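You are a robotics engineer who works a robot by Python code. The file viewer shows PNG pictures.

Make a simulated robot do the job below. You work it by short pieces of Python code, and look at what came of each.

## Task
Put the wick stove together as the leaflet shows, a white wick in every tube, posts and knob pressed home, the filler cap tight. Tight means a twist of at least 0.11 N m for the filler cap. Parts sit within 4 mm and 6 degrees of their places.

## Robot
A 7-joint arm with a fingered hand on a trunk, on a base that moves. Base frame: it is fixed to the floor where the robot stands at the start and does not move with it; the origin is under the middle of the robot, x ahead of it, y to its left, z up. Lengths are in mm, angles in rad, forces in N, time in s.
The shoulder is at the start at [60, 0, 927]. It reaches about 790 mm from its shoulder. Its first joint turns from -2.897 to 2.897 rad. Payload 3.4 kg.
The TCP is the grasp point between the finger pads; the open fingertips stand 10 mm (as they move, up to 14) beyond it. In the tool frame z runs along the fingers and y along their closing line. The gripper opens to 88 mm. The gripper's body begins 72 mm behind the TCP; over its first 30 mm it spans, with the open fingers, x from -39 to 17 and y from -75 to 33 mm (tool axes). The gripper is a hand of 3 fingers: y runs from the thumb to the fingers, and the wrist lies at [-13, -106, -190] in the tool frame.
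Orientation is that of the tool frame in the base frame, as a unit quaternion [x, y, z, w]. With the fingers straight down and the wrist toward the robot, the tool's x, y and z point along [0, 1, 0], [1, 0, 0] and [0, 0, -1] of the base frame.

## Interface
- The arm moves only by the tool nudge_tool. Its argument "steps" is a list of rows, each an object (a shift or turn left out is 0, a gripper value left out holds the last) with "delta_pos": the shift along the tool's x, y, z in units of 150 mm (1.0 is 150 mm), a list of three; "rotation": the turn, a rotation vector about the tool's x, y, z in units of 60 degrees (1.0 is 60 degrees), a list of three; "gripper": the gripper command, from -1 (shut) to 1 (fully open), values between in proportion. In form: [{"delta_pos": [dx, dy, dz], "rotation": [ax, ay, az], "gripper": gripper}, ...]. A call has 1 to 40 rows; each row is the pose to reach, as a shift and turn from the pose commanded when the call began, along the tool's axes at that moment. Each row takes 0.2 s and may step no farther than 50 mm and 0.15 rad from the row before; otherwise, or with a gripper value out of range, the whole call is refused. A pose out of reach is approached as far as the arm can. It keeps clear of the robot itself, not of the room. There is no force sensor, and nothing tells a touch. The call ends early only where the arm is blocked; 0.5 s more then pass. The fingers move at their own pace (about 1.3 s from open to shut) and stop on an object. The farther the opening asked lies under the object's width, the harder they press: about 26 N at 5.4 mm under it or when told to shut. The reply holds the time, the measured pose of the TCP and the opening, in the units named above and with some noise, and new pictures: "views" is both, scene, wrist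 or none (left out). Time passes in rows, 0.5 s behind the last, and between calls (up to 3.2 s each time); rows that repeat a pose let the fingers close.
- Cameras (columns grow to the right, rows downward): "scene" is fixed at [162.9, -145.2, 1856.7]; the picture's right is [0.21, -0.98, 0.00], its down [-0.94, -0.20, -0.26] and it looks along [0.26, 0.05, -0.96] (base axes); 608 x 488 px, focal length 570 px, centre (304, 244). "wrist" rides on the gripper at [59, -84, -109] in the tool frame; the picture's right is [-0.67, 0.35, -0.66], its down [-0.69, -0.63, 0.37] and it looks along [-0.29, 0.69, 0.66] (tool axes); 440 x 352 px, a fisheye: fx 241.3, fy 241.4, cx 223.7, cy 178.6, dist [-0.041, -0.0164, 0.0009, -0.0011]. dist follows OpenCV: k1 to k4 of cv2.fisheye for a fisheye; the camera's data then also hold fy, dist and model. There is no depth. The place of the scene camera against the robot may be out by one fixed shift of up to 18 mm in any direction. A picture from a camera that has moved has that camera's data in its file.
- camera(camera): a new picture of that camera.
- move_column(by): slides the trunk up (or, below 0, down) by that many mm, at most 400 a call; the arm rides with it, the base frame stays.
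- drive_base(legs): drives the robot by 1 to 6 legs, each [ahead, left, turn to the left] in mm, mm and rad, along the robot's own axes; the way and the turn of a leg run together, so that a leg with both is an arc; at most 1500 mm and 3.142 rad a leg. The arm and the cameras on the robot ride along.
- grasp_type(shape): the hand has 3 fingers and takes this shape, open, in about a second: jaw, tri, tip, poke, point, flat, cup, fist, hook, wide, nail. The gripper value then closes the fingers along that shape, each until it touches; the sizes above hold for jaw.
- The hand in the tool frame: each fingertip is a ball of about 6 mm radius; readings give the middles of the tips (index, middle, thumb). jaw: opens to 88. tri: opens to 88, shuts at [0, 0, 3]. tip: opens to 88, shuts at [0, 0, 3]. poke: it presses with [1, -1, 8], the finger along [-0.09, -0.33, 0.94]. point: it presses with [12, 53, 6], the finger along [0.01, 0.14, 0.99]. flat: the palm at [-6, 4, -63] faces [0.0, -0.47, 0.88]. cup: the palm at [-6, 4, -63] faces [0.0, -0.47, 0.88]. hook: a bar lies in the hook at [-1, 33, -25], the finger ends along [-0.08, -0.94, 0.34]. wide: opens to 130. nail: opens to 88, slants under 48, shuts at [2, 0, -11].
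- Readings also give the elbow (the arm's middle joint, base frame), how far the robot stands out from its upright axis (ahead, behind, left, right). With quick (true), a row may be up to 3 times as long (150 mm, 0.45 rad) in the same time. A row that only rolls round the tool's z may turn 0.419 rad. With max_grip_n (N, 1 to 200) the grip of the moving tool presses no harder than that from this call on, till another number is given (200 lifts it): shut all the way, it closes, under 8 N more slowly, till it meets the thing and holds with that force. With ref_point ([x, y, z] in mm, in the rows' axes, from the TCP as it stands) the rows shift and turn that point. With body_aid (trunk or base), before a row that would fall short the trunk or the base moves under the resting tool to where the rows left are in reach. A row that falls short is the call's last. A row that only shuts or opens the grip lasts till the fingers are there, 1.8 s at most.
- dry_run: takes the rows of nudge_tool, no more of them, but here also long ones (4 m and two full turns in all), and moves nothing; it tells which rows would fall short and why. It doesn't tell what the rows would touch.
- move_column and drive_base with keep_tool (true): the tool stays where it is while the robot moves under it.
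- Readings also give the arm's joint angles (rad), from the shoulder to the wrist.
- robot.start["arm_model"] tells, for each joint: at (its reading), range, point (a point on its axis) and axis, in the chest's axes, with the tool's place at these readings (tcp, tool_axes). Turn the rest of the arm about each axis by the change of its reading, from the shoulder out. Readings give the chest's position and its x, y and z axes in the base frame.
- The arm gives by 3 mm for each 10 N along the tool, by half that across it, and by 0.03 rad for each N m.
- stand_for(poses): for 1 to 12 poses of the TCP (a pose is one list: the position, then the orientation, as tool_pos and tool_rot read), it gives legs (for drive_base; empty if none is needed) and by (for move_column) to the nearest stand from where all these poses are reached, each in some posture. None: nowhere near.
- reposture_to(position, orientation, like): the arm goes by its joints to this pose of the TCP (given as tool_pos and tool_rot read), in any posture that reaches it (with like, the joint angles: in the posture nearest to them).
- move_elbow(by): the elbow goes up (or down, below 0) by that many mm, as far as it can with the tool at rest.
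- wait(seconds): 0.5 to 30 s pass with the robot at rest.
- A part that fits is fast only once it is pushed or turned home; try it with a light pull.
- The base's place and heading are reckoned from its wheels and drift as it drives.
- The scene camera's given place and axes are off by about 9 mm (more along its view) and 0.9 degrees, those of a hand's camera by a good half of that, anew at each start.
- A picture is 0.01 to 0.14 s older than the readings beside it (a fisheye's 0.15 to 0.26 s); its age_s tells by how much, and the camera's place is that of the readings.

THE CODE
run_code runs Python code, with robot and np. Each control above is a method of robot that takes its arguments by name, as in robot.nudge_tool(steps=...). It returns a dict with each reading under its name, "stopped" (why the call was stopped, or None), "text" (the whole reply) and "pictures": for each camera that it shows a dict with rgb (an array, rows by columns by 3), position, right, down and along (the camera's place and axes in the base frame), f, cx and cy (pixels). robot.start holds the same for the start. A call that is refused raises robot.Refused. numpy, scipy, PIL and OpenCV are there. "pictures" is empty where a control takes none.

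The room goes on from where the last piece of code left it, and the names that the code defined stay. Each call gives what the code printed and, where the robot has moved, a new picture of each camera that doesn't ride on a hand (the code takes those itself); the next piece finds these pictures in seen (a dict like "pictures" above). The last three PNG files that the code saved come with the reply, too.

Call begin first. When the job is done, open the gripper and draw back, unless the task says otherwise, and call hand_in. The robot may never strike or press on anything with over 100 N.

Request:
begin()

```text
The code runs in /workdir/runs/start0.
t: 0.0
tool_pos: [233.3, -327.4, 1047.9]
tool_rot: [0.707, 0.707, 0.0, 0.0]
width: 87.3
shape: jaw
fingertips: [[4.9, 49.3, 2.3], [-9.5, 50.3, 2.3], [0.5, -50.2, 0.7]]
joint angles: [-0.464, -0.494, -1.377, 1.503, 0.042, 1.351, -0.986]
elbow: [-29.0, -83.0, 1158.1]
trunk travel left (down, up): [-400.0, 190.0]
robot x, y, heading: [0.1, -0.0, -0.002]
stands out: [297.0, 245.0, 238.0, 390.0]
chest position: [-0.9, 0.6, 926.5]
chest axes: [[1.0, 0.0, 0.001], [0.0, 1.0, 0.0], [-0.001, 0.0, 1.0]]
at 0 s; pictures: scene
```

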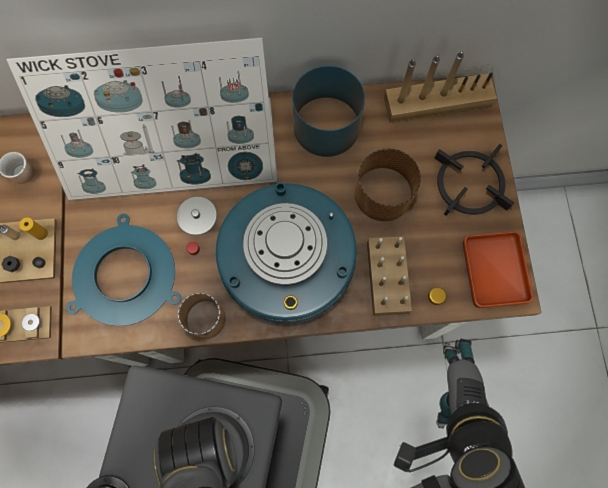

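```python
from PIL import Image
import cv2, json
print({k:v for k,v in robot.start.items() if k not in('pictures','text')})
p=robot.start['pictures']['scene']
print({k:v for k,v in p.items() if k!='rgb'})
im=Image.fromarray(p['rgb'])
im.crop((0,30,290,210)).resize((1450,900),Image.LANCZOS).save('a.png')
im.crop((0,170,300,360)).resize((1500,950),Image.LANCZOS).save('b.png')
im.crop((270,40,560,340)).resize((1160,1200),Image.LANCZOS).save('c.png')
```

```text
{'stopped': None, 't': 0.0, 'tool_pos': [233.3, -327.4, 1047.9], 'tool_rot': [0.707, 0.707, 0.0, 0.0], 'width': 87.3, 'shape': 'jaw', 'fingertips': [[4.9, 49.3, 2.3], [-9.5, 50.3, 2.3], [0.5, -50.2, 0.7]], 'joint angles': [-0.464, -0.494, -1.377, 1.503, 0.042, 1.351, -0.986], 'elbow': [-29.0, -83.0, 1158.1], 'trunk travel left (down, up)': [-400.0, 190.0], 'robot x, y, heading': [0.1, -0.0, -0.002], 'stands out': [297.0, 245.0, 238.0, 390.0], 'chest position': [-0.9, 0.6, 926.5], 'chest axes': [[1.0, 0.0, 0.001], [0.0, 1.0, 0.0], [-0.001, 0.0, 1.0]], 'arm_model': {'at': [-0.46496, -0.49428, -1.37776, 1.50238, 0.04206, 1.35176, -0.98559], 'range': [[-2.86234, 2.86234], [-1.46608, 2.05949], [-2.56563, 2.56563], [0.03491, 2.56563], [-2.86234, 2.86234], [-2.00713, 2.00713], [-3.00197, 3.00197]], 'point': [[60.7, 0.0, -153.2], [60.9, 0.0, 0.3], [27.8, -16.6, 69.1], [-29.0, -82.8, 232.7], [10.9, -169.1, 277.6], [129.3, -341.1, 309.3], [171.4, -341.1, 253.4]], 'axis': [[-0.001, 0.0, -1.0], [-0.4484, 0.8938, 0.0004], [-0.4231, -0.2127, 0.8808], [0.6866, 0.559, 0.4648], [0.5609, -0.8141, 0.1504], [0.6666, 0.5519, 0.5011], [0.6011, -0.0005, -0.7992]], 'slides': [False, False, False, False, False, False, False], 'tcp': [235.1, -328.5, 119.4], 'tool_axes': [[0.0008, 1.0, -0.0001], [1.0, -0.0008, -0.0009], [-0.0009, -0.0001, -1.0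]]}}
{'position': array([ 162.9, -145.2, 1856.7]), 'right': array([ 0.2069, -0.9784,  0.    ]), 'down': array([-0.9441, -0.1996, -0.2625]), 'along': array([ 0.2568,  0.0543, -0.9649]), 'f': 569.9, 'cx': 304.0, 'cy': 244.0, 'age_s': 0.079}
at 0 s; pictures: a.png, b.png, c.png
```

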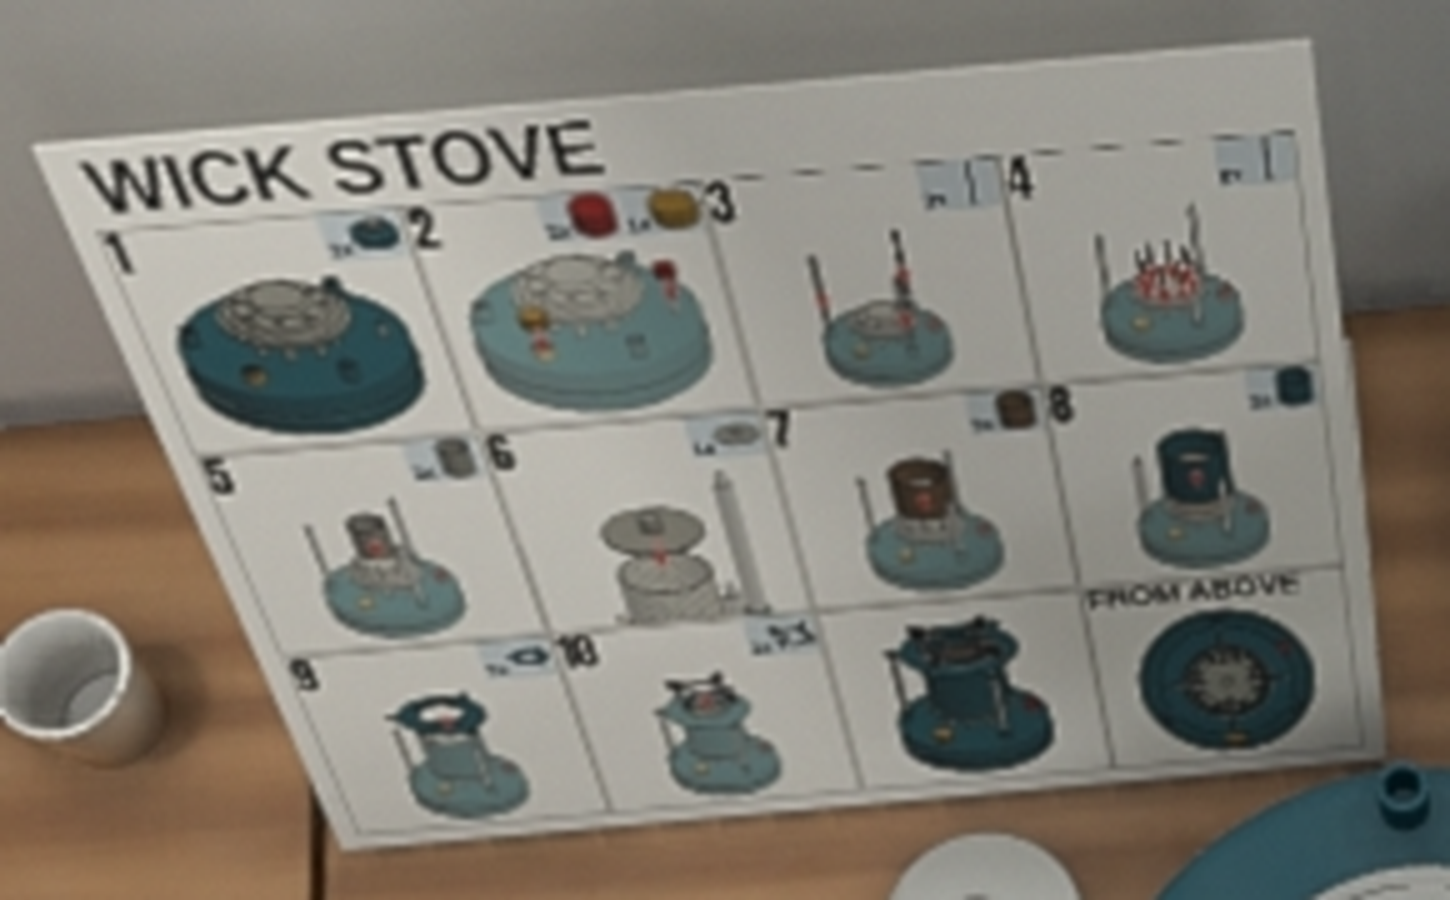

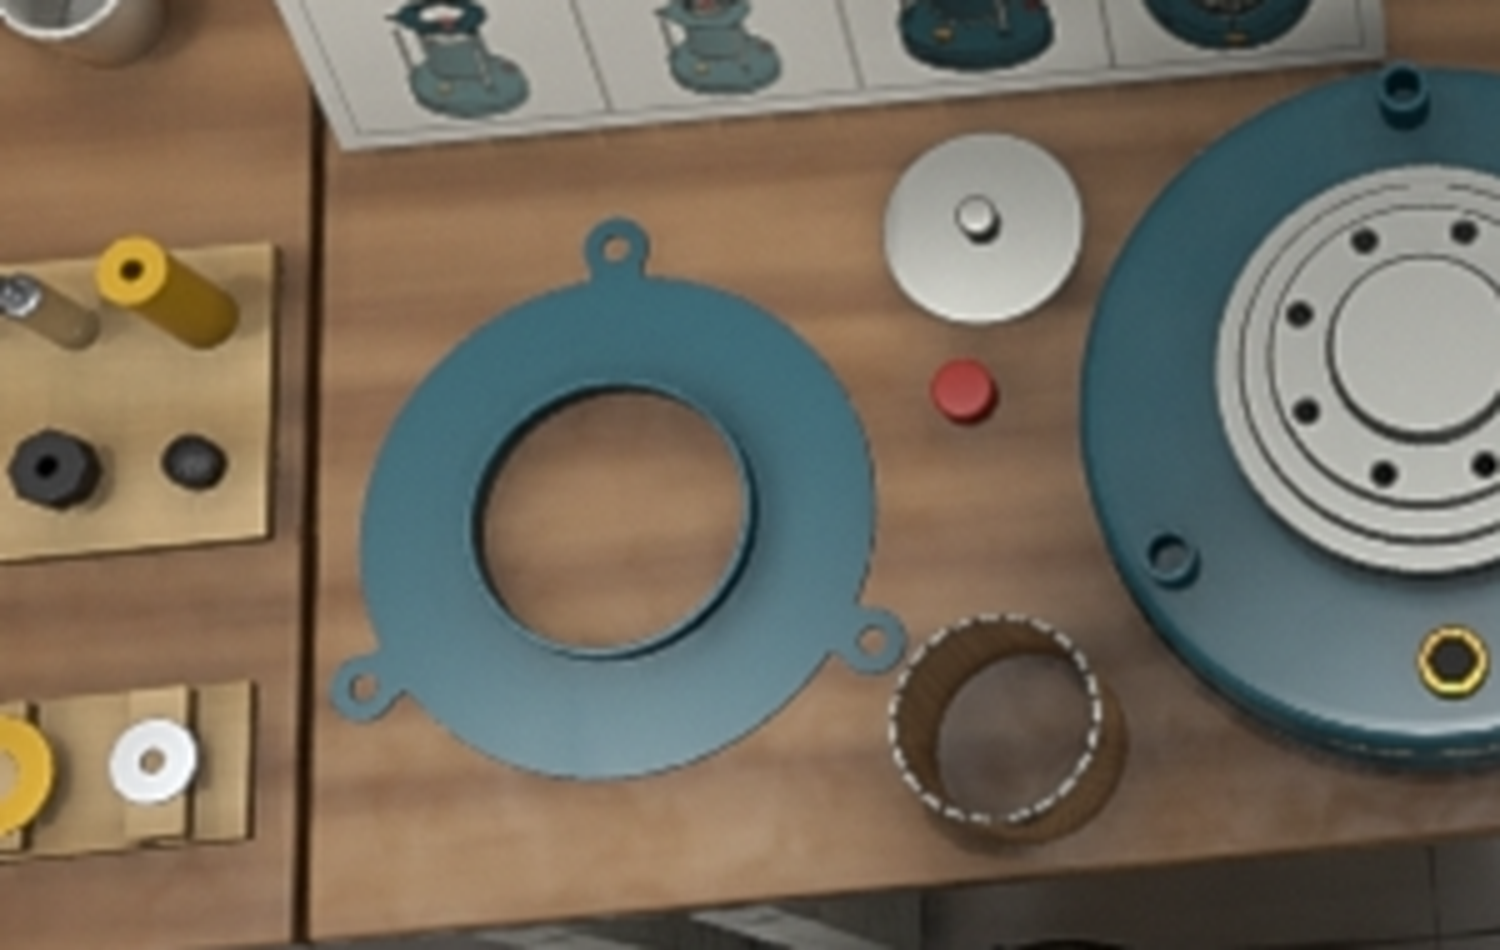

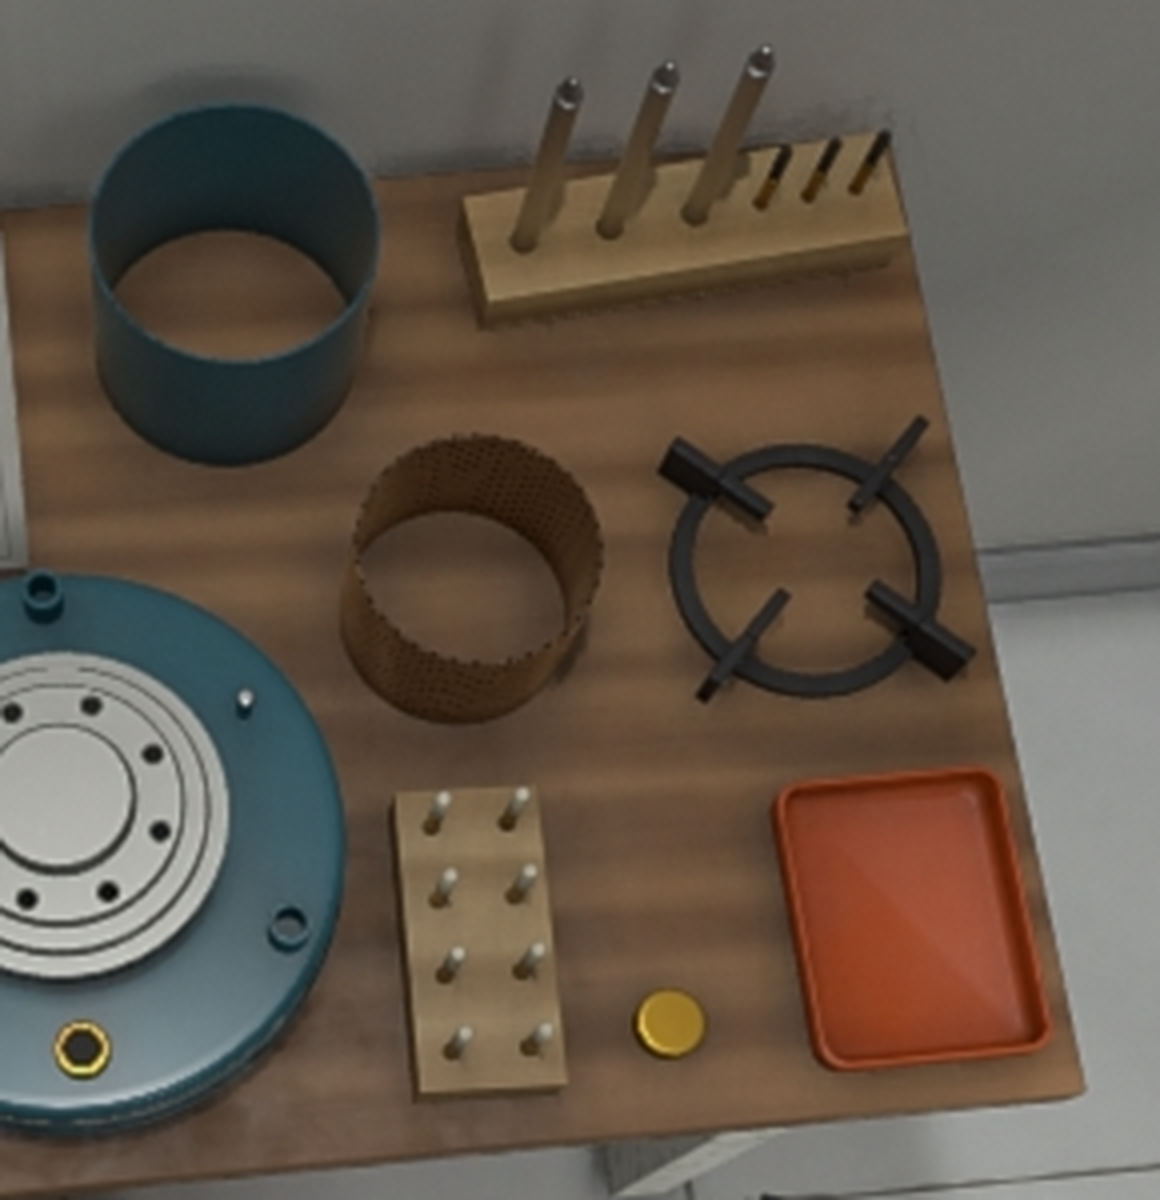

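```python
import time, datetime
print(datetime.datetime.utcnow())
from scipy.spatial.transform import Rotation as Rot
np.set_printoptions(precision=2, suppress=True, linewidth=160)
r=robot.camera(camera='wrist')
print(r['text'])
w=r['pictures']['wrist']
print({k:v for k,v in w.items() if k!='rgb'})
Image.fromarray(w['rgb']).resize((1320,1056),Image.LANCZOS).save('a.png')
acc=[]
for i in range(6):
    acc.append(robot.camera(camera='scene')['pictures']['scene']['rgb'].astype(float))
S0=dict(p); S0['rgb']=np.mean(acc,0).round().astype(np.uint8)
Image.fromarray(S0['rgb']).resize((1824,1464),Image.LANCZOS).save('b.png')
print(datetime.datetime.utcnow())
```

```text
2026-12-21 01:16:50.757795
taken
{'position': array([ 148.8, -270.2, 1155.9]), 'right': array([ 0.35, -0.67,  0.66]), 'down': array([-0.63, -0.68, -0.37]), 'along': array([ 0.7 , -0.29, -0.66]), 'f': 241.3, 'cx': 223.7, 'cy': 178.6, 'fy': 241.4, 'dist': array([-0.04, -0.02,  0.  , -0.  ]), 'model': 'fisheye', 'age_s': 0.234}
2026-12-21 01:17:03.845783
at 0 s; pictures: a.png, b.png
```

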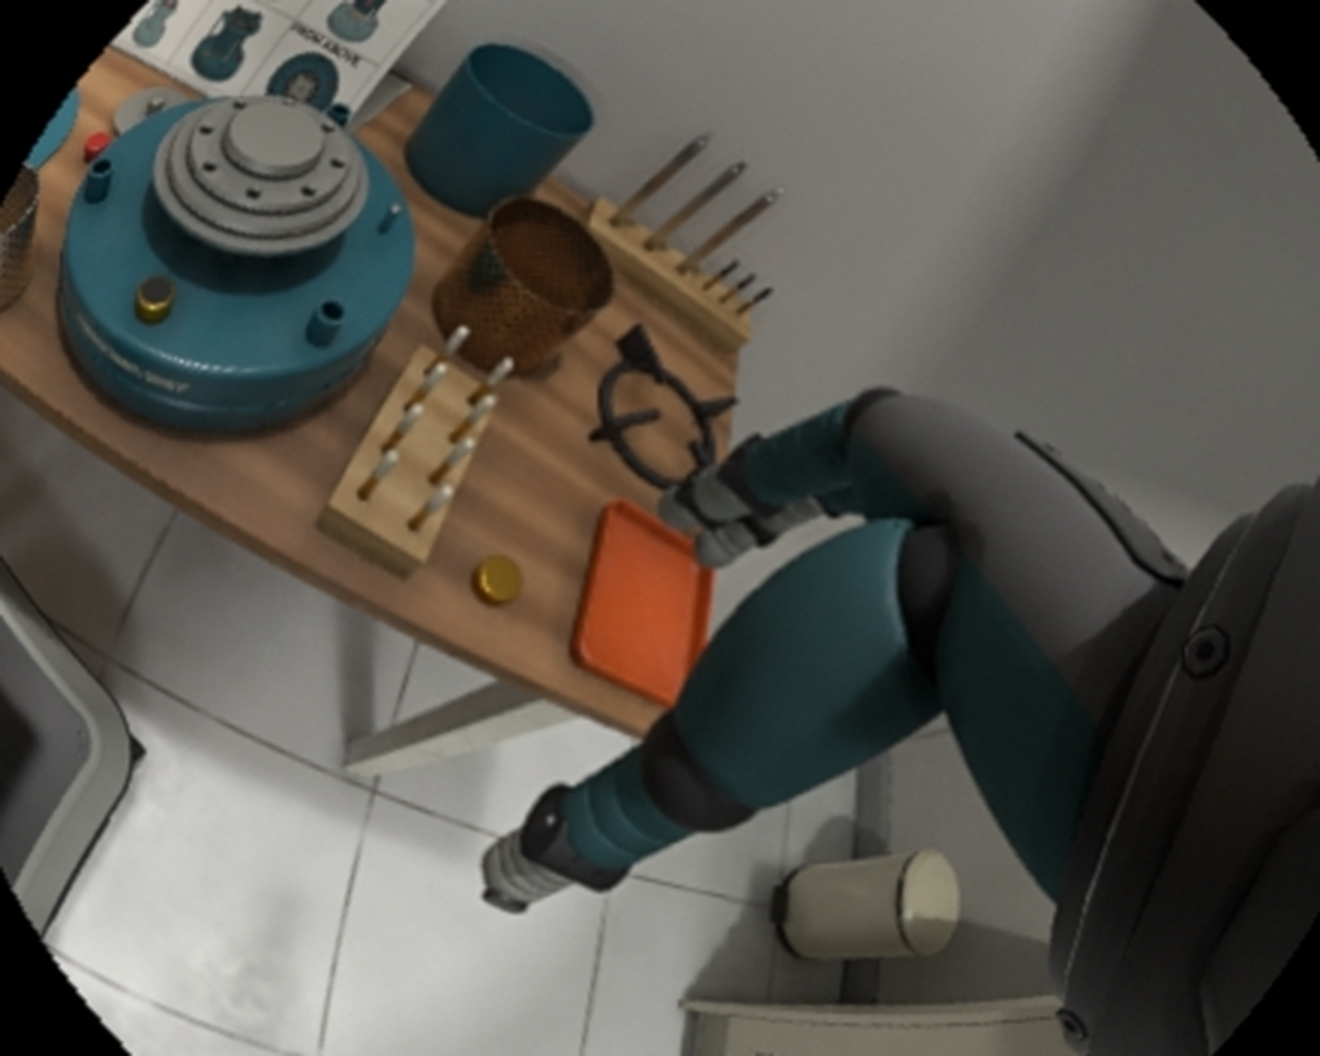

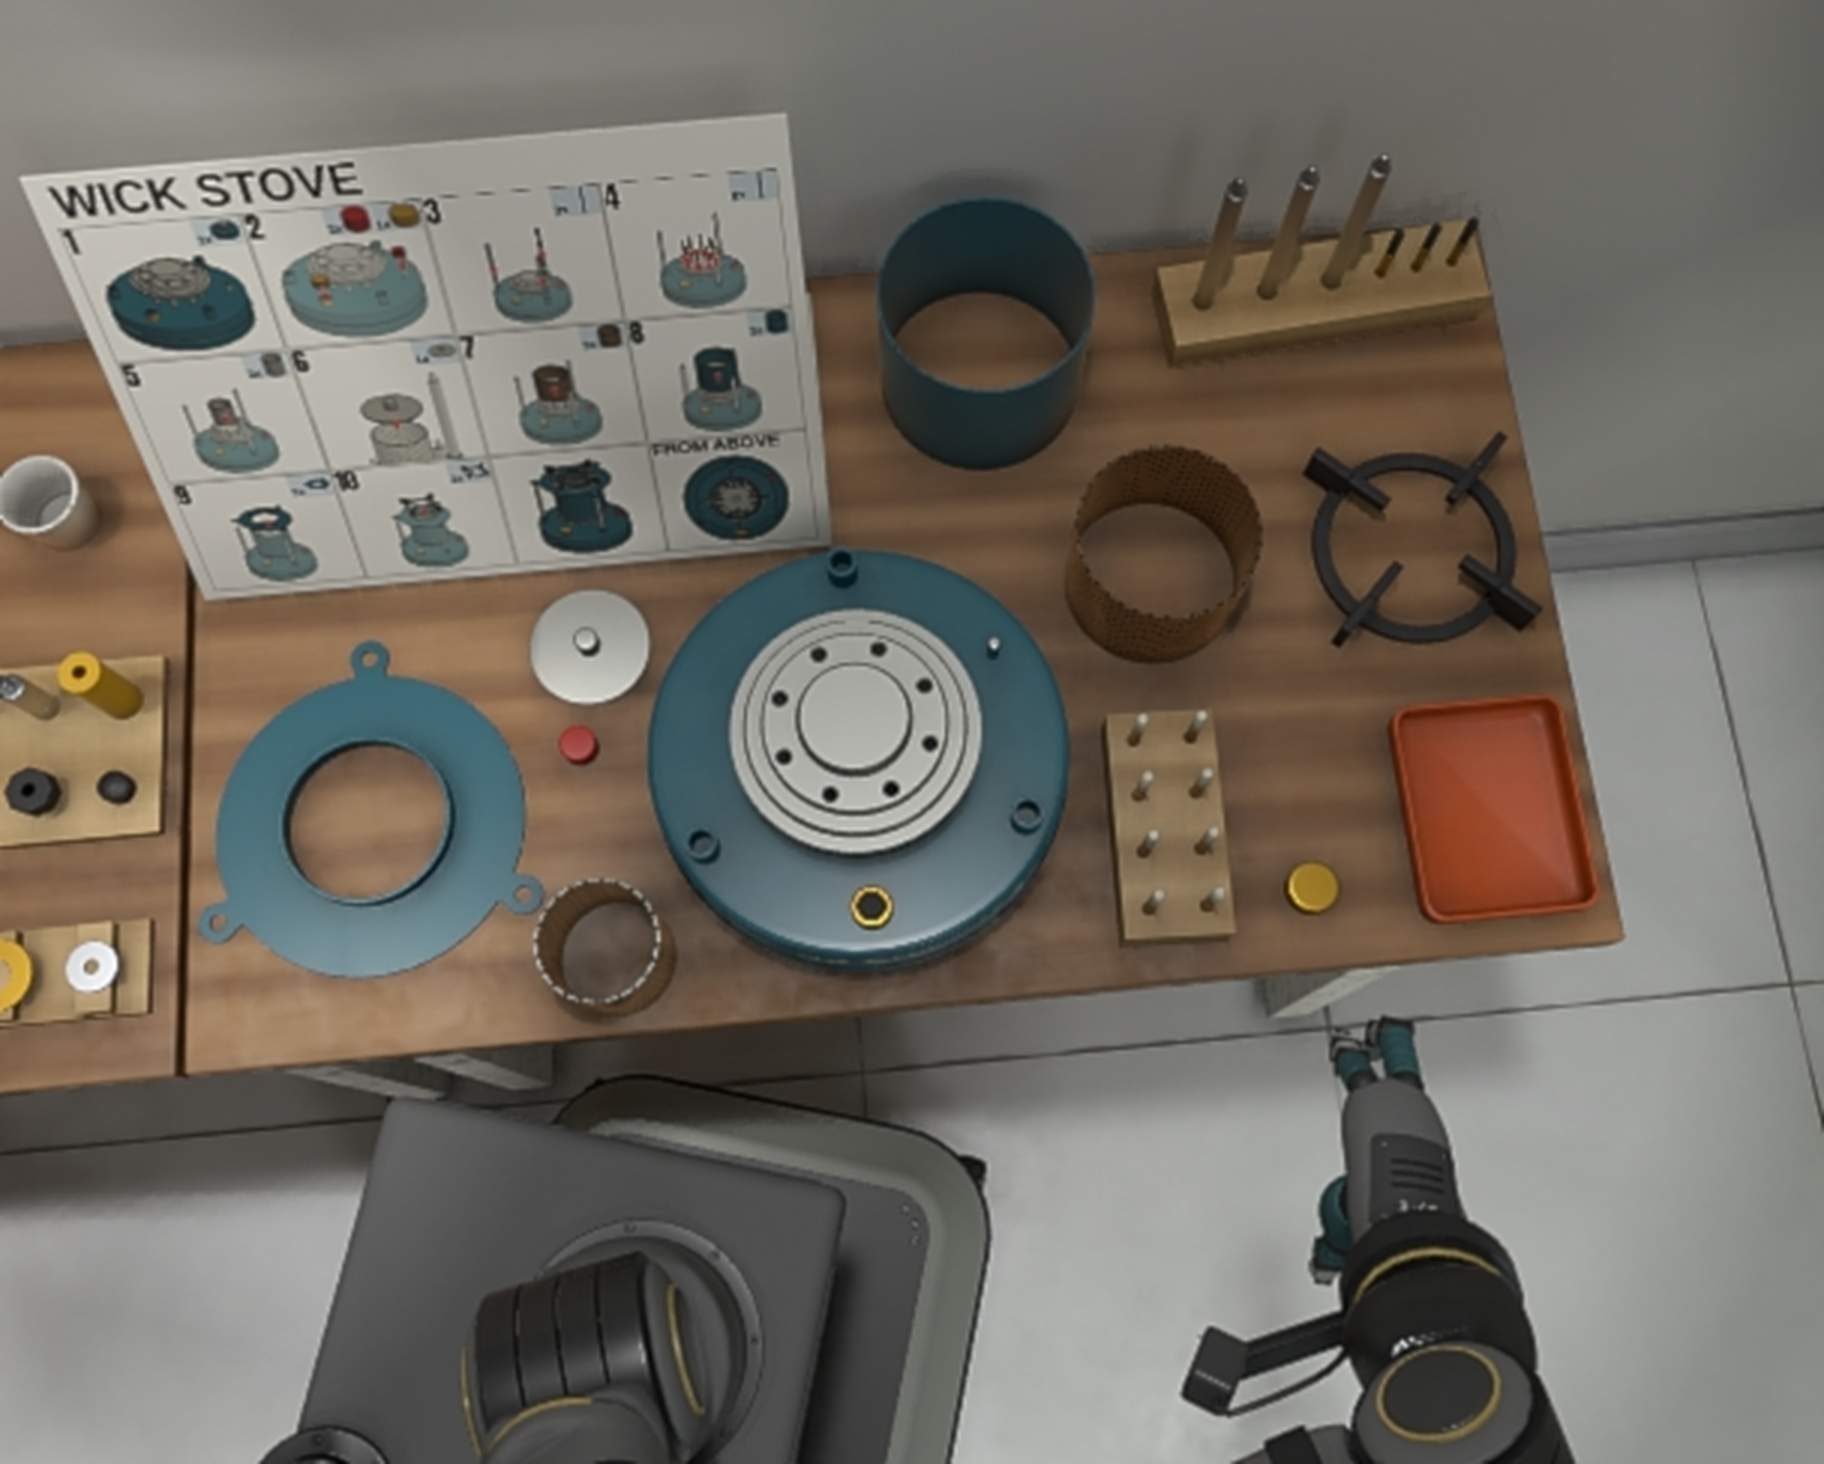

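```python
DIST=np.array([-0.041,-0.0164,0.0009,-0.0011])
print(repr(w['dist'].tolist()), w['right'].tolist(), w['position'].tolist())
def camR(c):
    R=np.array([c['right'],c['down'],c['along']],float).T
    u,s,vt=np.linalg.svd(R); return u@vt
def proj(c,P):
    P=np.atleast_2d(np.asarray(P,float)); X=(P-c['position'])@camR(c)
    if c.get('model')=='fisheye':
        r=np.hypot(X[:,0],X[:,1]); th=np.arctan2(r,X[:,2]); d=DIST
        td=th*(1+d[0]*th**2+d[1]*th**4+d[2]*th**6+d[3]*th**8)
        s=td/np.maximum(r,1e-9)
        return np.c_[c['cx']+c['f']*X[:,0]*s, c['cy']+c['fy']*X[:,1]*s]
    return np.c_[c['cx']+c['f']*X[:,0]/X[:,2], c['cy']+c['f']*X[:,1]/X[:,2]]
def ray(c,uv):
    uv=np.atleast_2d(np.asarray(uv,float))
    if c.get('model')=='fisheye':
        a=(uv[:,0]-c['cx'])/c['f']; b=(uv[:,1]-c['cy'])/c['fy']; td=np.hypot(a,b); th=td.copy(); d=DIST
        for _ in range(20):
            f=th*(1+d[0]*th**2+d[1]*th**4+d[2]*th**6+d[3]*th**8)-td
            g=1+3*d[0]*th**2+5*d[1]*th**4+7*d[2]*th**6+9*d[3]*th**8
            th-=f/g
        s=np.sin(th)/np.maximum(td,1e-9); X=np.c_[a*s,b*s,np.cos(th)]
    else:
        X=np.c_[(uv[:,0]-c['cx'])/c['f'],(uv[:,1]-c['cy'])/c['f'],np.ones(len(uv))]; X/=np.linalg.norm(X,axis=1)[:,None]
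    return X@camR(c).T
def onz(c,uv,z):
    d=ray(c,uv); t=(z-c['position'][2])/d[:,2]; P=c['position']+d*t[:,None]
    return P[0] if np.ndim(uv)==1 else P
def tri(obs):
    A=np.zeros((3,3)); b=np.zeros(3)
    for c,uv in obs:
        d=ray(c,uv)[0]; M=np.eye(3)-np.outer(d,d); A+=M; b+=M@c['position']
    P=np.linalg.solve(A,b)
    return P,[float(np.linalg.norm(proj(c,P)[0]-uv).round(2)) for c,uv in obs]
W0=w
def u3(x,y): return np.array([(x+.5)/3-.5,(y+.5)/3-.5])
for n,a,b in [('cap',(1313,886),(498,577)),('filler',(871,906),(154,290)),('sockR',(1026,815),(331,313)),('sockL',(701,843),(100,167)),('burner',(853,716),(273,131)),('post1',(1240,181),(704,138)),('post3',(1384,157),(778,192)),('wick',(1158,893),(394,454)),('stem',(994,641),(397,207)),('blockcorner',(1234,931),(420,560))]:
    print(n,*tri([(S0,u3(*a)),(W0,u3(*b))]))
```

```text
[-0.041, -0.0164, 0.0009, -0.0011] [0.3466, -0.6701, 0.6563] [148.8, -270.2, 1155.9]
cap [ 401.5  -346.98  786.71] [3.49, 3.43]
filler [321.86 -87.14 853.98] [0.7, 0.69]
sockR [ 391.8  -165.24  862.46] [0.15, 0.16]
sockL [338.54  19.39 856.84] [1.35, 1.14]
burner [420.46 -54.38 897.61] [0.41, 0.38]
post1 [ 798.08 -212.01  924.32] [3.13, 2.03]
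post3 [ 829.55 -296.4   930.75] [2.81, 1.74]
wick [ 361.78 -248.35  858.83] [1.39, 1.58]
stem [ 495.68 -124.31  857.49] [0.79, 0.71]
blockcorner [ 357.31 -299.9   811.51] [3.03, 3.26]
at 0 s; pictures: none, as the robot has not moved
```

```python
from PIL import ImageDraw
def ortho(c,z,x0,x1,y0,y1,s=2,grid=50,name=None):
    xs=x1-(np.arange(int((x1-x0)*s))+.5)/s; ys=y1-(np.arange(int((y1-y0)*s))+.5)/s
    Y,X=np.meshgrid(ys,xs); P=np.c_[X.ravel(),Y.ravel(),np.full(X.size,z)]
    uv=proj(c,P).astype(np.float32)
    img=cv2.remap(c['rgb'],uv[:,0].reshape(X.shape),uv[:,1].reshape(X.shape),cv2.INTER_CUBIC)
    im=Image.fromarray(img)
    if grid:
        d=ImageDraw.Draw(im)
        for x in np.arange(np.ceil(x0/grid)*grid,x1,grid):
            d.text((2,(x1-x)*s-5),str(int(x)),fill=(255,255,0))
            for y in np.arange(np.ceil(y0/grid)*grid,y1,grid):
                u,v=(y1-y)*s,(x1-x)*s; d.line([u-3,v,u+3,v],fill=(0,255,0)); d.line([u,v-3,u,v+3],fill=(0,255,0))
        for y in np.arange(np.ceil(y0/grid)*grid,y1,grid): d.text(((y1-y)*s-8,2),str(int(y)),fill=(255,255,0))
    if name: im.save(name)
    return im
ortho(S0,775,100,950,-620,480,1.5,name='a.png')
class St: pass
G=St()
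G.p=np.array(robot.start['tool_pos'],float); G.R=Rot.from_quat(robot.start['tool_rot']); G.g=1.0; G.last=robot.start
RD=Rot.from_matrix(np.array([[0,1,0],[1,0,0],[0,0,-1]],float).T)
def ori(yaw=0,tilt=0,roll=0):
    # yaw about base z (deg); tilt about tool x, roll about tool y
    return Rot.from_euler('z',yaw,degrees=True)*RD*Rot.from_euler('x',tilt,degrees=True)*Rot.from_euler('y',roll,degrees=True)
def mkrows(way,step=40,rstep=0.13):
    rows=[]; p0,R0=G.p,G.R
    for p,R in way:
        p=np.asarray(p,float); rv=(R0.inv()*R).as_rotvec()
        n=max(1,int(np.ceil(max(np.linalg.norm(p-p0)/step,np.linalg.norm(rv)/rstep)-1e-9)))
        for i in range(1,n+1): rows.append((p0+(p-p0)*i/n, R0*Rot.from_rotvec(rv*i/n)))
        p0,R0=p,R
    return rows
def enc(rows,g=None):
    out=[]
    for r in rows:
        d={'delta_pos':(G.R.inv().apply(r[0]-G.p)/150).tolist(),'rotation':((G.R.inv()*r[1]).as_rotvec()/(np.pi/3)).tolist()}
        if len(r)>2 and r[2] is not None: d['gripper']=float(r[2])
        elif g is not None: d['gripper']=float(g)
        out.append(d)
    return out
def dry(way):
    r=robot.dry_run(steps=enc([(np.asarray(p,float),R) for p,R in way])); return r['text']
print(dry([([350,-250,1050],ori(0)),([400,-100,1050],ori(0)),([450,50,1080],ori(0))]))
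print(dry([([350,-250,1050],ori(0)),([420,-50,930],ori(0))]))
print(dry([([350,-250,1050],ori(0)),([810,-260,900],ori(0))]))
```

```text
every row is in reach
fingertips at the last pose, as now bent (base frame): [[500.0, 54.0, 1076.0], [501.0, 40.0, 1075.0], [401.0, 49.0, 1077.0]]
every row is in reach
fingertips at the last pose, as now bent (base frame): [[470.0, -46.0, 926.0], [471.0, -60.0, 925.0], [371.0, -51.0, 927.0]]
would fall short: row 2 (row 2: the arm is stretched; short by 195.0 mm and 0.0 rad; no clear posture reaches the last pose from here; it does with the base 200.0 mm ahead and 0.0 to the left and the trunk moved by 150.0; with body_aid the robot looks for a place from which the rows are in reach)
fingertips at the last pose, as now bent (base frame): [[860.0, -257.0, 896.0], [861.0, -271.0, 895.0], [761.0, -262.0, 897.0]]
at 0 s; pictures: scene, a.png
```

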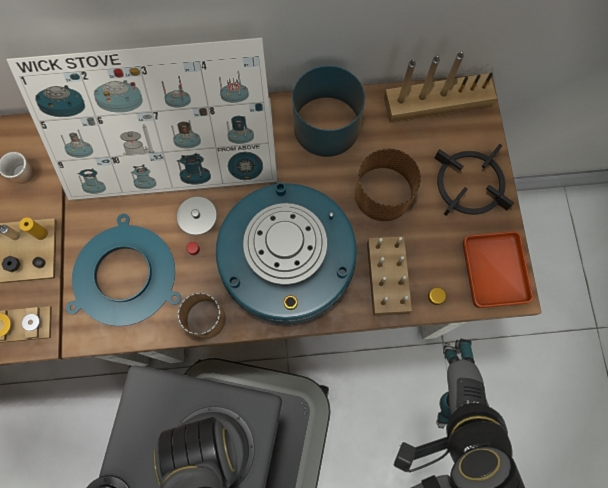

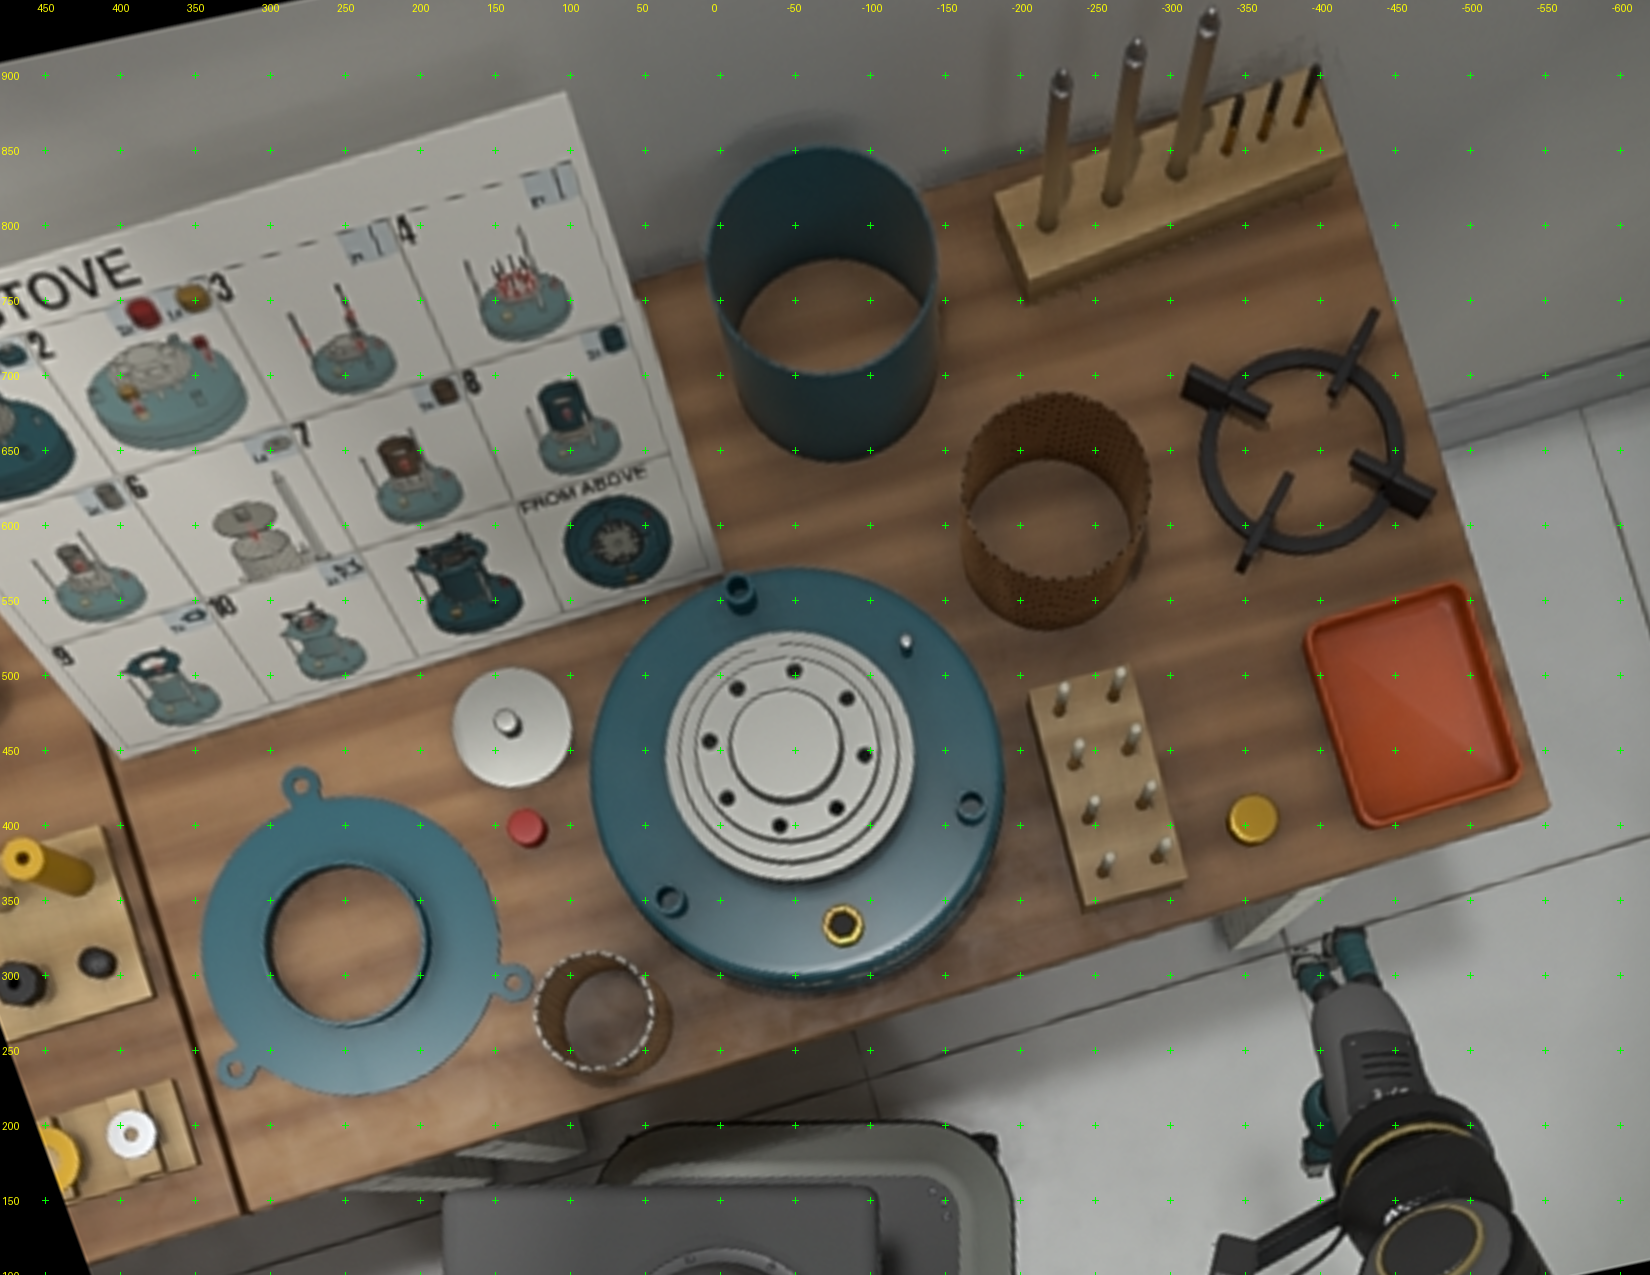

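```python
import pickle
LOG=[]
def upd(r):
    G.last=r; G.mp=np.array(r['tool_pos'],float); G.mR=Rot.from_quat(r['tool_rot']); G.w=r['width']; LOG.append({k:v for k,v in r.items() if k not in('pictures','text')})
def stat(r=None):
    r=r or G.last
    return f"t={r['t']} pos={r['tool_pos']} err={G.mp-G.p} rerr={np.degrees((G.mR*G.R.inv()).as_rotvec())} w={r['width']} q={r['joint angles']} stop={r['stopped']}"
def run(rows,g=None,quiet=False,**kw):
    for i in range(0,len(rows),40):
        ch=rows[i:i+40]
        r=robot.nudge_tool(steps=enc(ch,g),**kw); upd(r)
        if g is not None: G.g=g
        if r['stopped']:
            print('STOPPED:',r['text']); G.p,G.R=G.mp.copy(),G.mR; return False
        G.p,G.R=np.array(ch[-1][0],float),ch[-1][1]
    if not quiet: print(stat())
    return True
def go(p=None,R=None,g=None,step=40,rstep=0.13,hold=1,quiet=False,**kw):
    p=G.p if p is None else np.asarray(p,float); R=G.R if R is None else R
    rows=mkrows([(p,R)],step,rstep); rows+=[rows[-1]]*hold
    return run(rows,g,quiet,**kw)
SH=[]
def snap(name=None,n=1,scale=3,cam='wrist'):
    cs=[robot.camera(camera=cam) for _ in range(n)]
    c=dict(cs[-1]['pictures'][cam])
    if n>1:
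        c['rgb']=np.mean([x['pictures'][cam]['rgb'].astype(float) for x in cs],0).round().astype(np.uint8)
        for k in('position','right','down','along'): c[k]=np.mean([x['pictures'][cam][k] for x in cs],0)
    c['cmd']=(G.p.copy(),G.R); c['meas']=(G.mp.copy(),G.mR); c['rd']=LOG[-1]; c['id']=len(SH); SH.append(c)
    if name: Image.fromarray(c['rgb']).resize((c['rgb'].shape[1]*scale,c['rgb'].shape[0]*scale),Image.LANCZOS).save(name)
    return c
upd(robot.start)
go([330,-200,1060],ori(0)); c=snap('a.png')
print(robot.camera(camera='wrist').keys())
go([360,-130,1040],ori(20)); c=snap('b.png')
for i in range(5):
    r=robot.wait(seconds=0.5); print(r['t'],r['tool_pos'],r['tool_rot'],r['joint angles'],r['width'],r['chest position'],r['robot x, y, heading'])
for i in range(4):
    c=robot.camera(camera='wrist')['pictures']['wrist']; print(c['position'].tolist(),c['along'].tolist())
```

```text
t=2.4 pos=[330.5, -202.4, 1059.4] err=[ 0.5 -2.4 -0.6] rerr=[0. 0. 0.] w=87.4 q=[-0.188, -0.443, -0.775, 1.752, 0.058, 1.171, -0.628] stop=None
dict_keys(['stopped', 'text', 'taken', 'pictures'])
t=3.5 pos=[360.2, -131.4, 1038.5] err=[ 0.2 -1.4 -1.5] rerr=[-0.23 -0.12 -0.05] w=87.4 q=[-0.351, -0.44, -0.766, 1.822, 0.15, 1.169, -0.813] stop=None
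4.0 [360.1, -131.3, 1038.4] [0.574, 0.819, 0.0, 0.003] [-0.353, -0.442, -0.768, 1.822, 0.15, 1.169, -0.815] 87.4 [-0.7, 0.8, 926.5] [0.1, -0.0, -0.002]
4.5 [360.1, -131.3, 1038.5] [0.574, 0.819, 0.0, 0.003] [-0.351, -0.442, -0.768, 1.822, 0.15, 1.169, -0.815] 87.4 [-0.7, 0.8, 926.5] [0.1, -0.0, -0.002]
5.0 [360.1, -131.3, 1038.5] [0.574, 0.819, 0.0, 0.003] [-0.351, -0.442, -0.768, 1.822, 0.15, 1.169, -0.815] 87.4 [-0.7, 0.8, 926.5] [0.1, -0.0, -0.002]
5.5 [360.1, -131.3, 1038.4] [0.574, 0.819, 0.0, 0.003] [-0.351, -0.442, -0.768, 1.822, 0.15, 1.169, -0.815] 87.4 [-0.7, 0.8, 926.5] [0.1, -0.0, -0.002]
6.1 [360.1, -131.3, 1038.5] [0.574, 0.819, 0.0, 0.003] [-0.351, -0.442, -0.768, 1.822, 0.15, 1.169, -0.815] 87.4 [-0.7, 0.8, 926.5] [0.1, -0.0, -0.002]
[261.7, -105.2, 1148.3] [0.7526, -0.0351, -0.6575]
[261.7, -105.2, 1148.3] [0.7526, -0.0351, -0.6575]
[261.7, -105.2, 1148.3] [0.7526, -0.0351, -0.6575]
[261.7, -105.2, 1148.3] [0.7526, -0.0351, -0.6575]
at 6 s; pictures: scene, a.png, b.png
```

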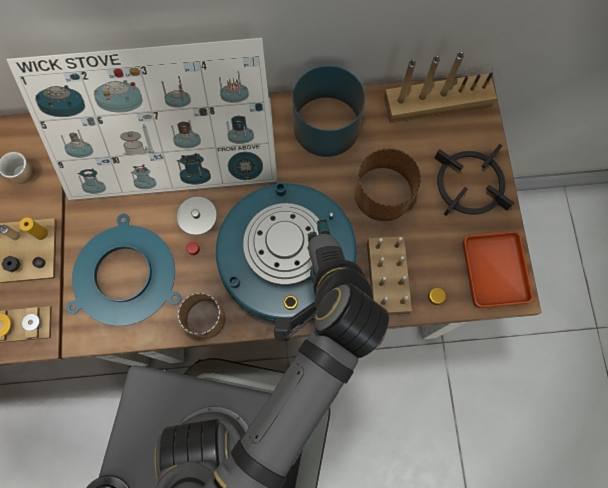

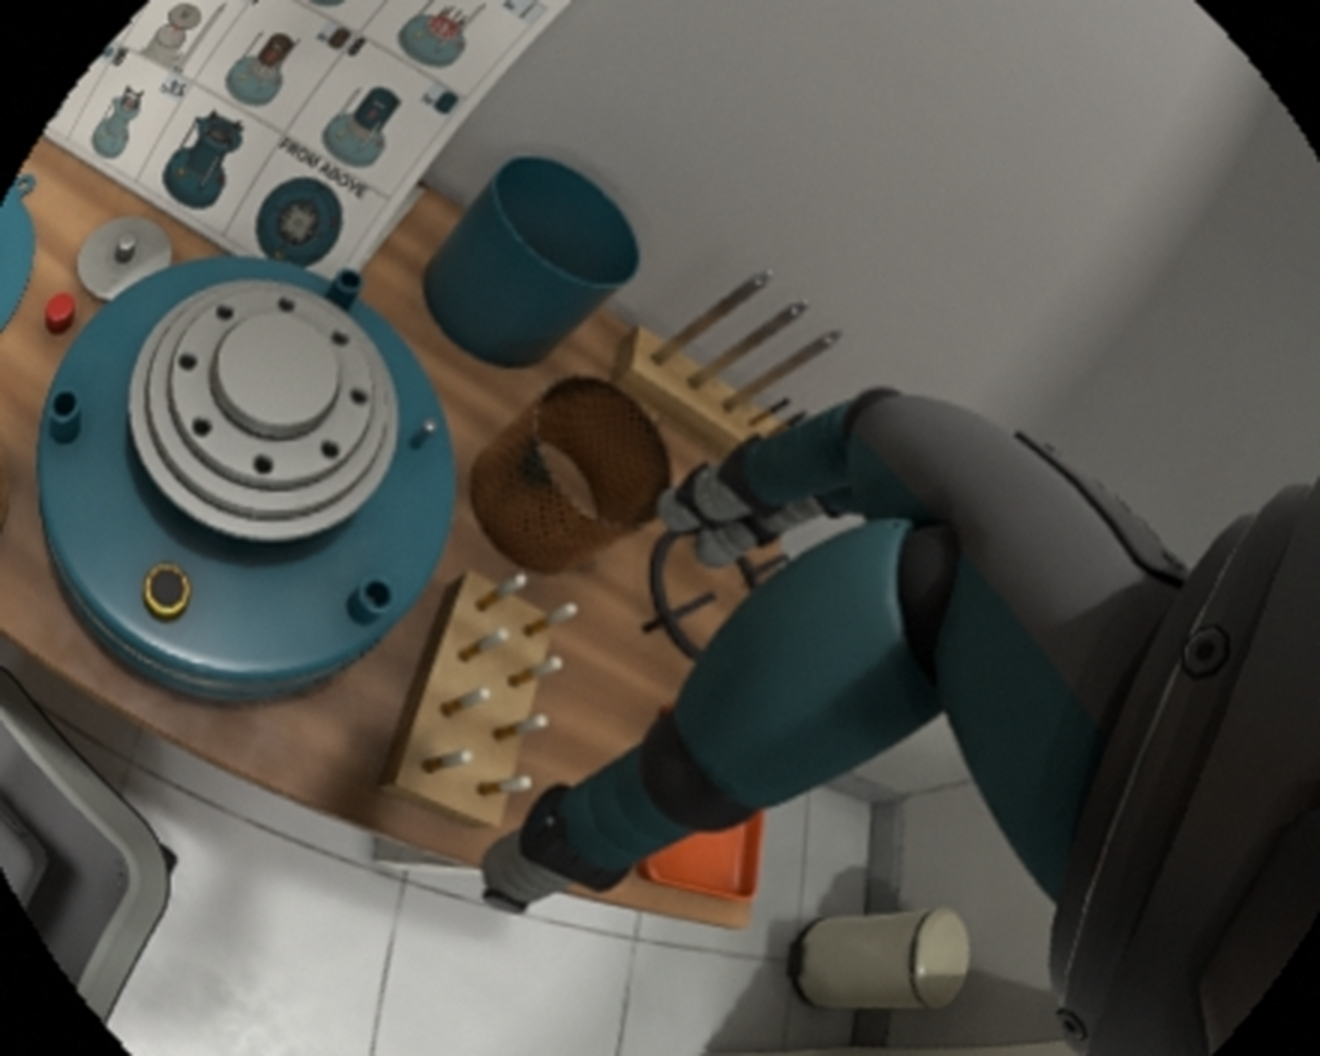

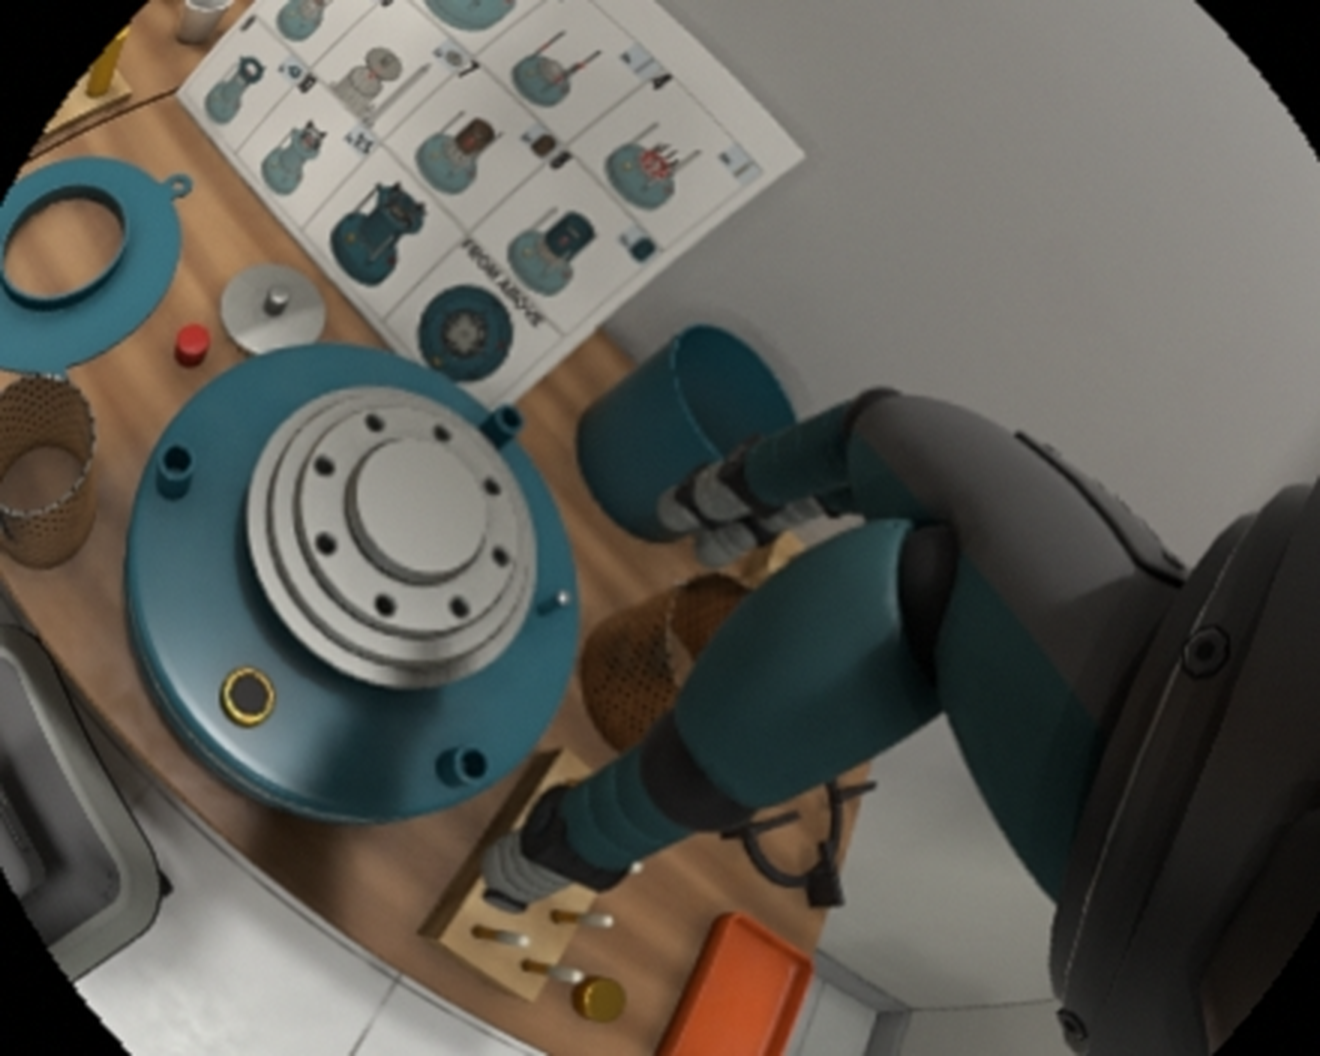

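```python
c=SH[1]
print('TR',*tri([(S0,u3(786,114)),(c,u3(805,155))]))
print('BL',*tri([(S0,u3(206,600)),(c,u3(177,96))]))
print('TL',onz(S0,u3(20,177),960))
V=[]
for p_,R_ in [([380,-80,1000],ori(0)),([420,-120,990],ori(50)),([420,-60,1000],ori(-30)),([380,-60,1020],ori(10,15)),([430,-100,1020],ori(20,-10,15))]:
    print(dry([(p_,R_)]).split('\n')[0])
```

```text
TR [ 722.35   50.12 1020.33] [2.36, 1.94]
BL [449.2  405.39 759.63] [1.04, 0.71]
TL [627.55 497.31 960.  ]
every row is in reach
every row is in reach
every row is in reach
every row is in reach
every row is in reach
at 6 s; pictures: scene
```

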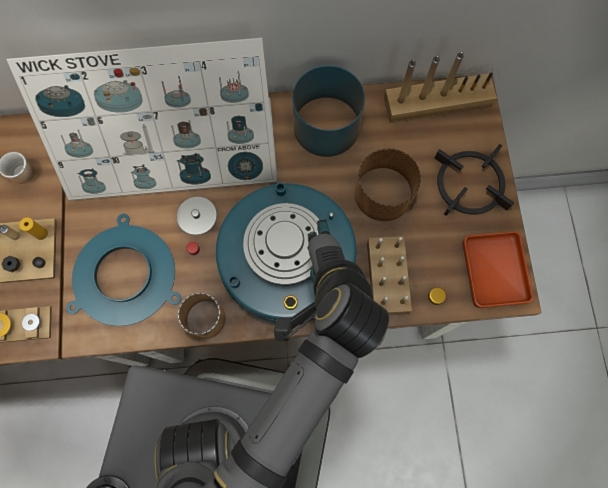

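```python
def sheet(cs,name,cols=3,scale=1.4):
    W_,H_=int(440*scale),int(352*scale); rows=(len(cs)+cols-1)//cols
    im=Image.new('RGB',(W_*cols,H_*rows))
    for i,c in enumerate(cs):
        t=Image.fromarray(c['rgb']).resize((W_,H_),Image.LANCZOS); ImageDraw.Draw(t).text((5,5),str(c['id']),fill=(255,255,0)); im.paste(t,((i%cols)*W_,(i//cols)*H_))
    im.save(name)
def look(p,R,name=None,n=2,**kw):
    ok=go(p,R,hold=3,**kw); 
    return snap(name,n=n)
i0=len(SH)
for p_,R_ in [([380,-80,1000],ori(0)),([420,-120,990],ori(50)),([440,-150,1010],ori(80)),([400,-100,960],ori(15)),([420,-30,990],ori(-30)),([380,-60,1020],ori(10,15)),([430,-100,1020],ori(20,-10,15)),([350,-100,990],ori(20,0,-20)),([330,-60,960],ori(0))]:
    look(p_,R_)
sheet(SH[i0:],'a.png')
```

```text
t=7.3 pos=[382.7, -81.1, 999.1] err=[ 2.7 -1.1 -0.9] rerr=[-0.24 -0.08  0.16] w=87.4 q=[-0.134, -0.471, -0.387, 2.072, -0.014, 0.881, -0.272] stop=None
t=9.4 pos=[420.9, -122.0, 988.6] err=[ 0.9 -2.  -1.4] rerr=[-0.22  0.08 -0.13] w=87.4 q=[-0.482, 0.223, -1.244, 1.607, 0.855, 1.531, -1.7] stop=None
t=11.1 pos=[442.1, -152.5, 1007.1] err=[ 2.1 -2.5 -2.9] rerr=[-0.11  0.01 -0.1 ] w=87.4 q=[0.155, 0.56, -0.766, 1.037, 0.949, 2.018, -2.033] stop=None
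t=13.6 pos=[402.0, -101.1, 958.5] err=[ 2.  -1.1 -1.5] rerr=[-0.3 -0.2 -0.3] w=87.4 q=[-0.188, -0.309, -0.599, 2.054, 0.295, 0.846, -0.834] stop=None
t=15.7 pos=[421.9, -30.5, 988.2] err=[ 1.9 -0.5 -1.8] rerr=[-0.14 -0.21 -0.35] w=87.4 q=[0.199, -0.323, 0.194, 2.019, -0.325, 0.89, 0.665] stop=None
t=17.6 pos=[382.1, -62.0, 1018.4] err=[ 2.1 -2.  -1.6] rerr=[-0.13 -0.17  0.08] w=87.4 q=[0.021, -0.234, -0.227, 1.777, 0.108, 1.243, -0.445] stop=None
t=19.3 pos=[431.2, -101.9, 1019.3] err=[ 1.2 -1.9 -0.7] rerr=[-0.1  -0.07  0.03] w=87.4 q=[0.051, -0.051, -0.59, 1.756, 0.836, 1.244, -1.133] stop=None
t=21.5 pos=[350.0, -101.4, 987.8] err=[ 0.  -1.4 -2.2] rerr=[-0.12  0.1  -0.08] w=87.4 q=[0.358, -0.593, -0.073, 2.244, 0.262, 0.82, -1.011] stop=None
t=23.0 pos=[333.7, -65.5, 960.4] err=[ 3.7 -5.5  0.4] rerr=[-2.19 -0.41  2.43] w=87.4 q=[0.524, -0.644, 0.065, 2.339, 0.403, 0.88, -0.684] stop=None
at 23 s; pictures: scene, a.png
```

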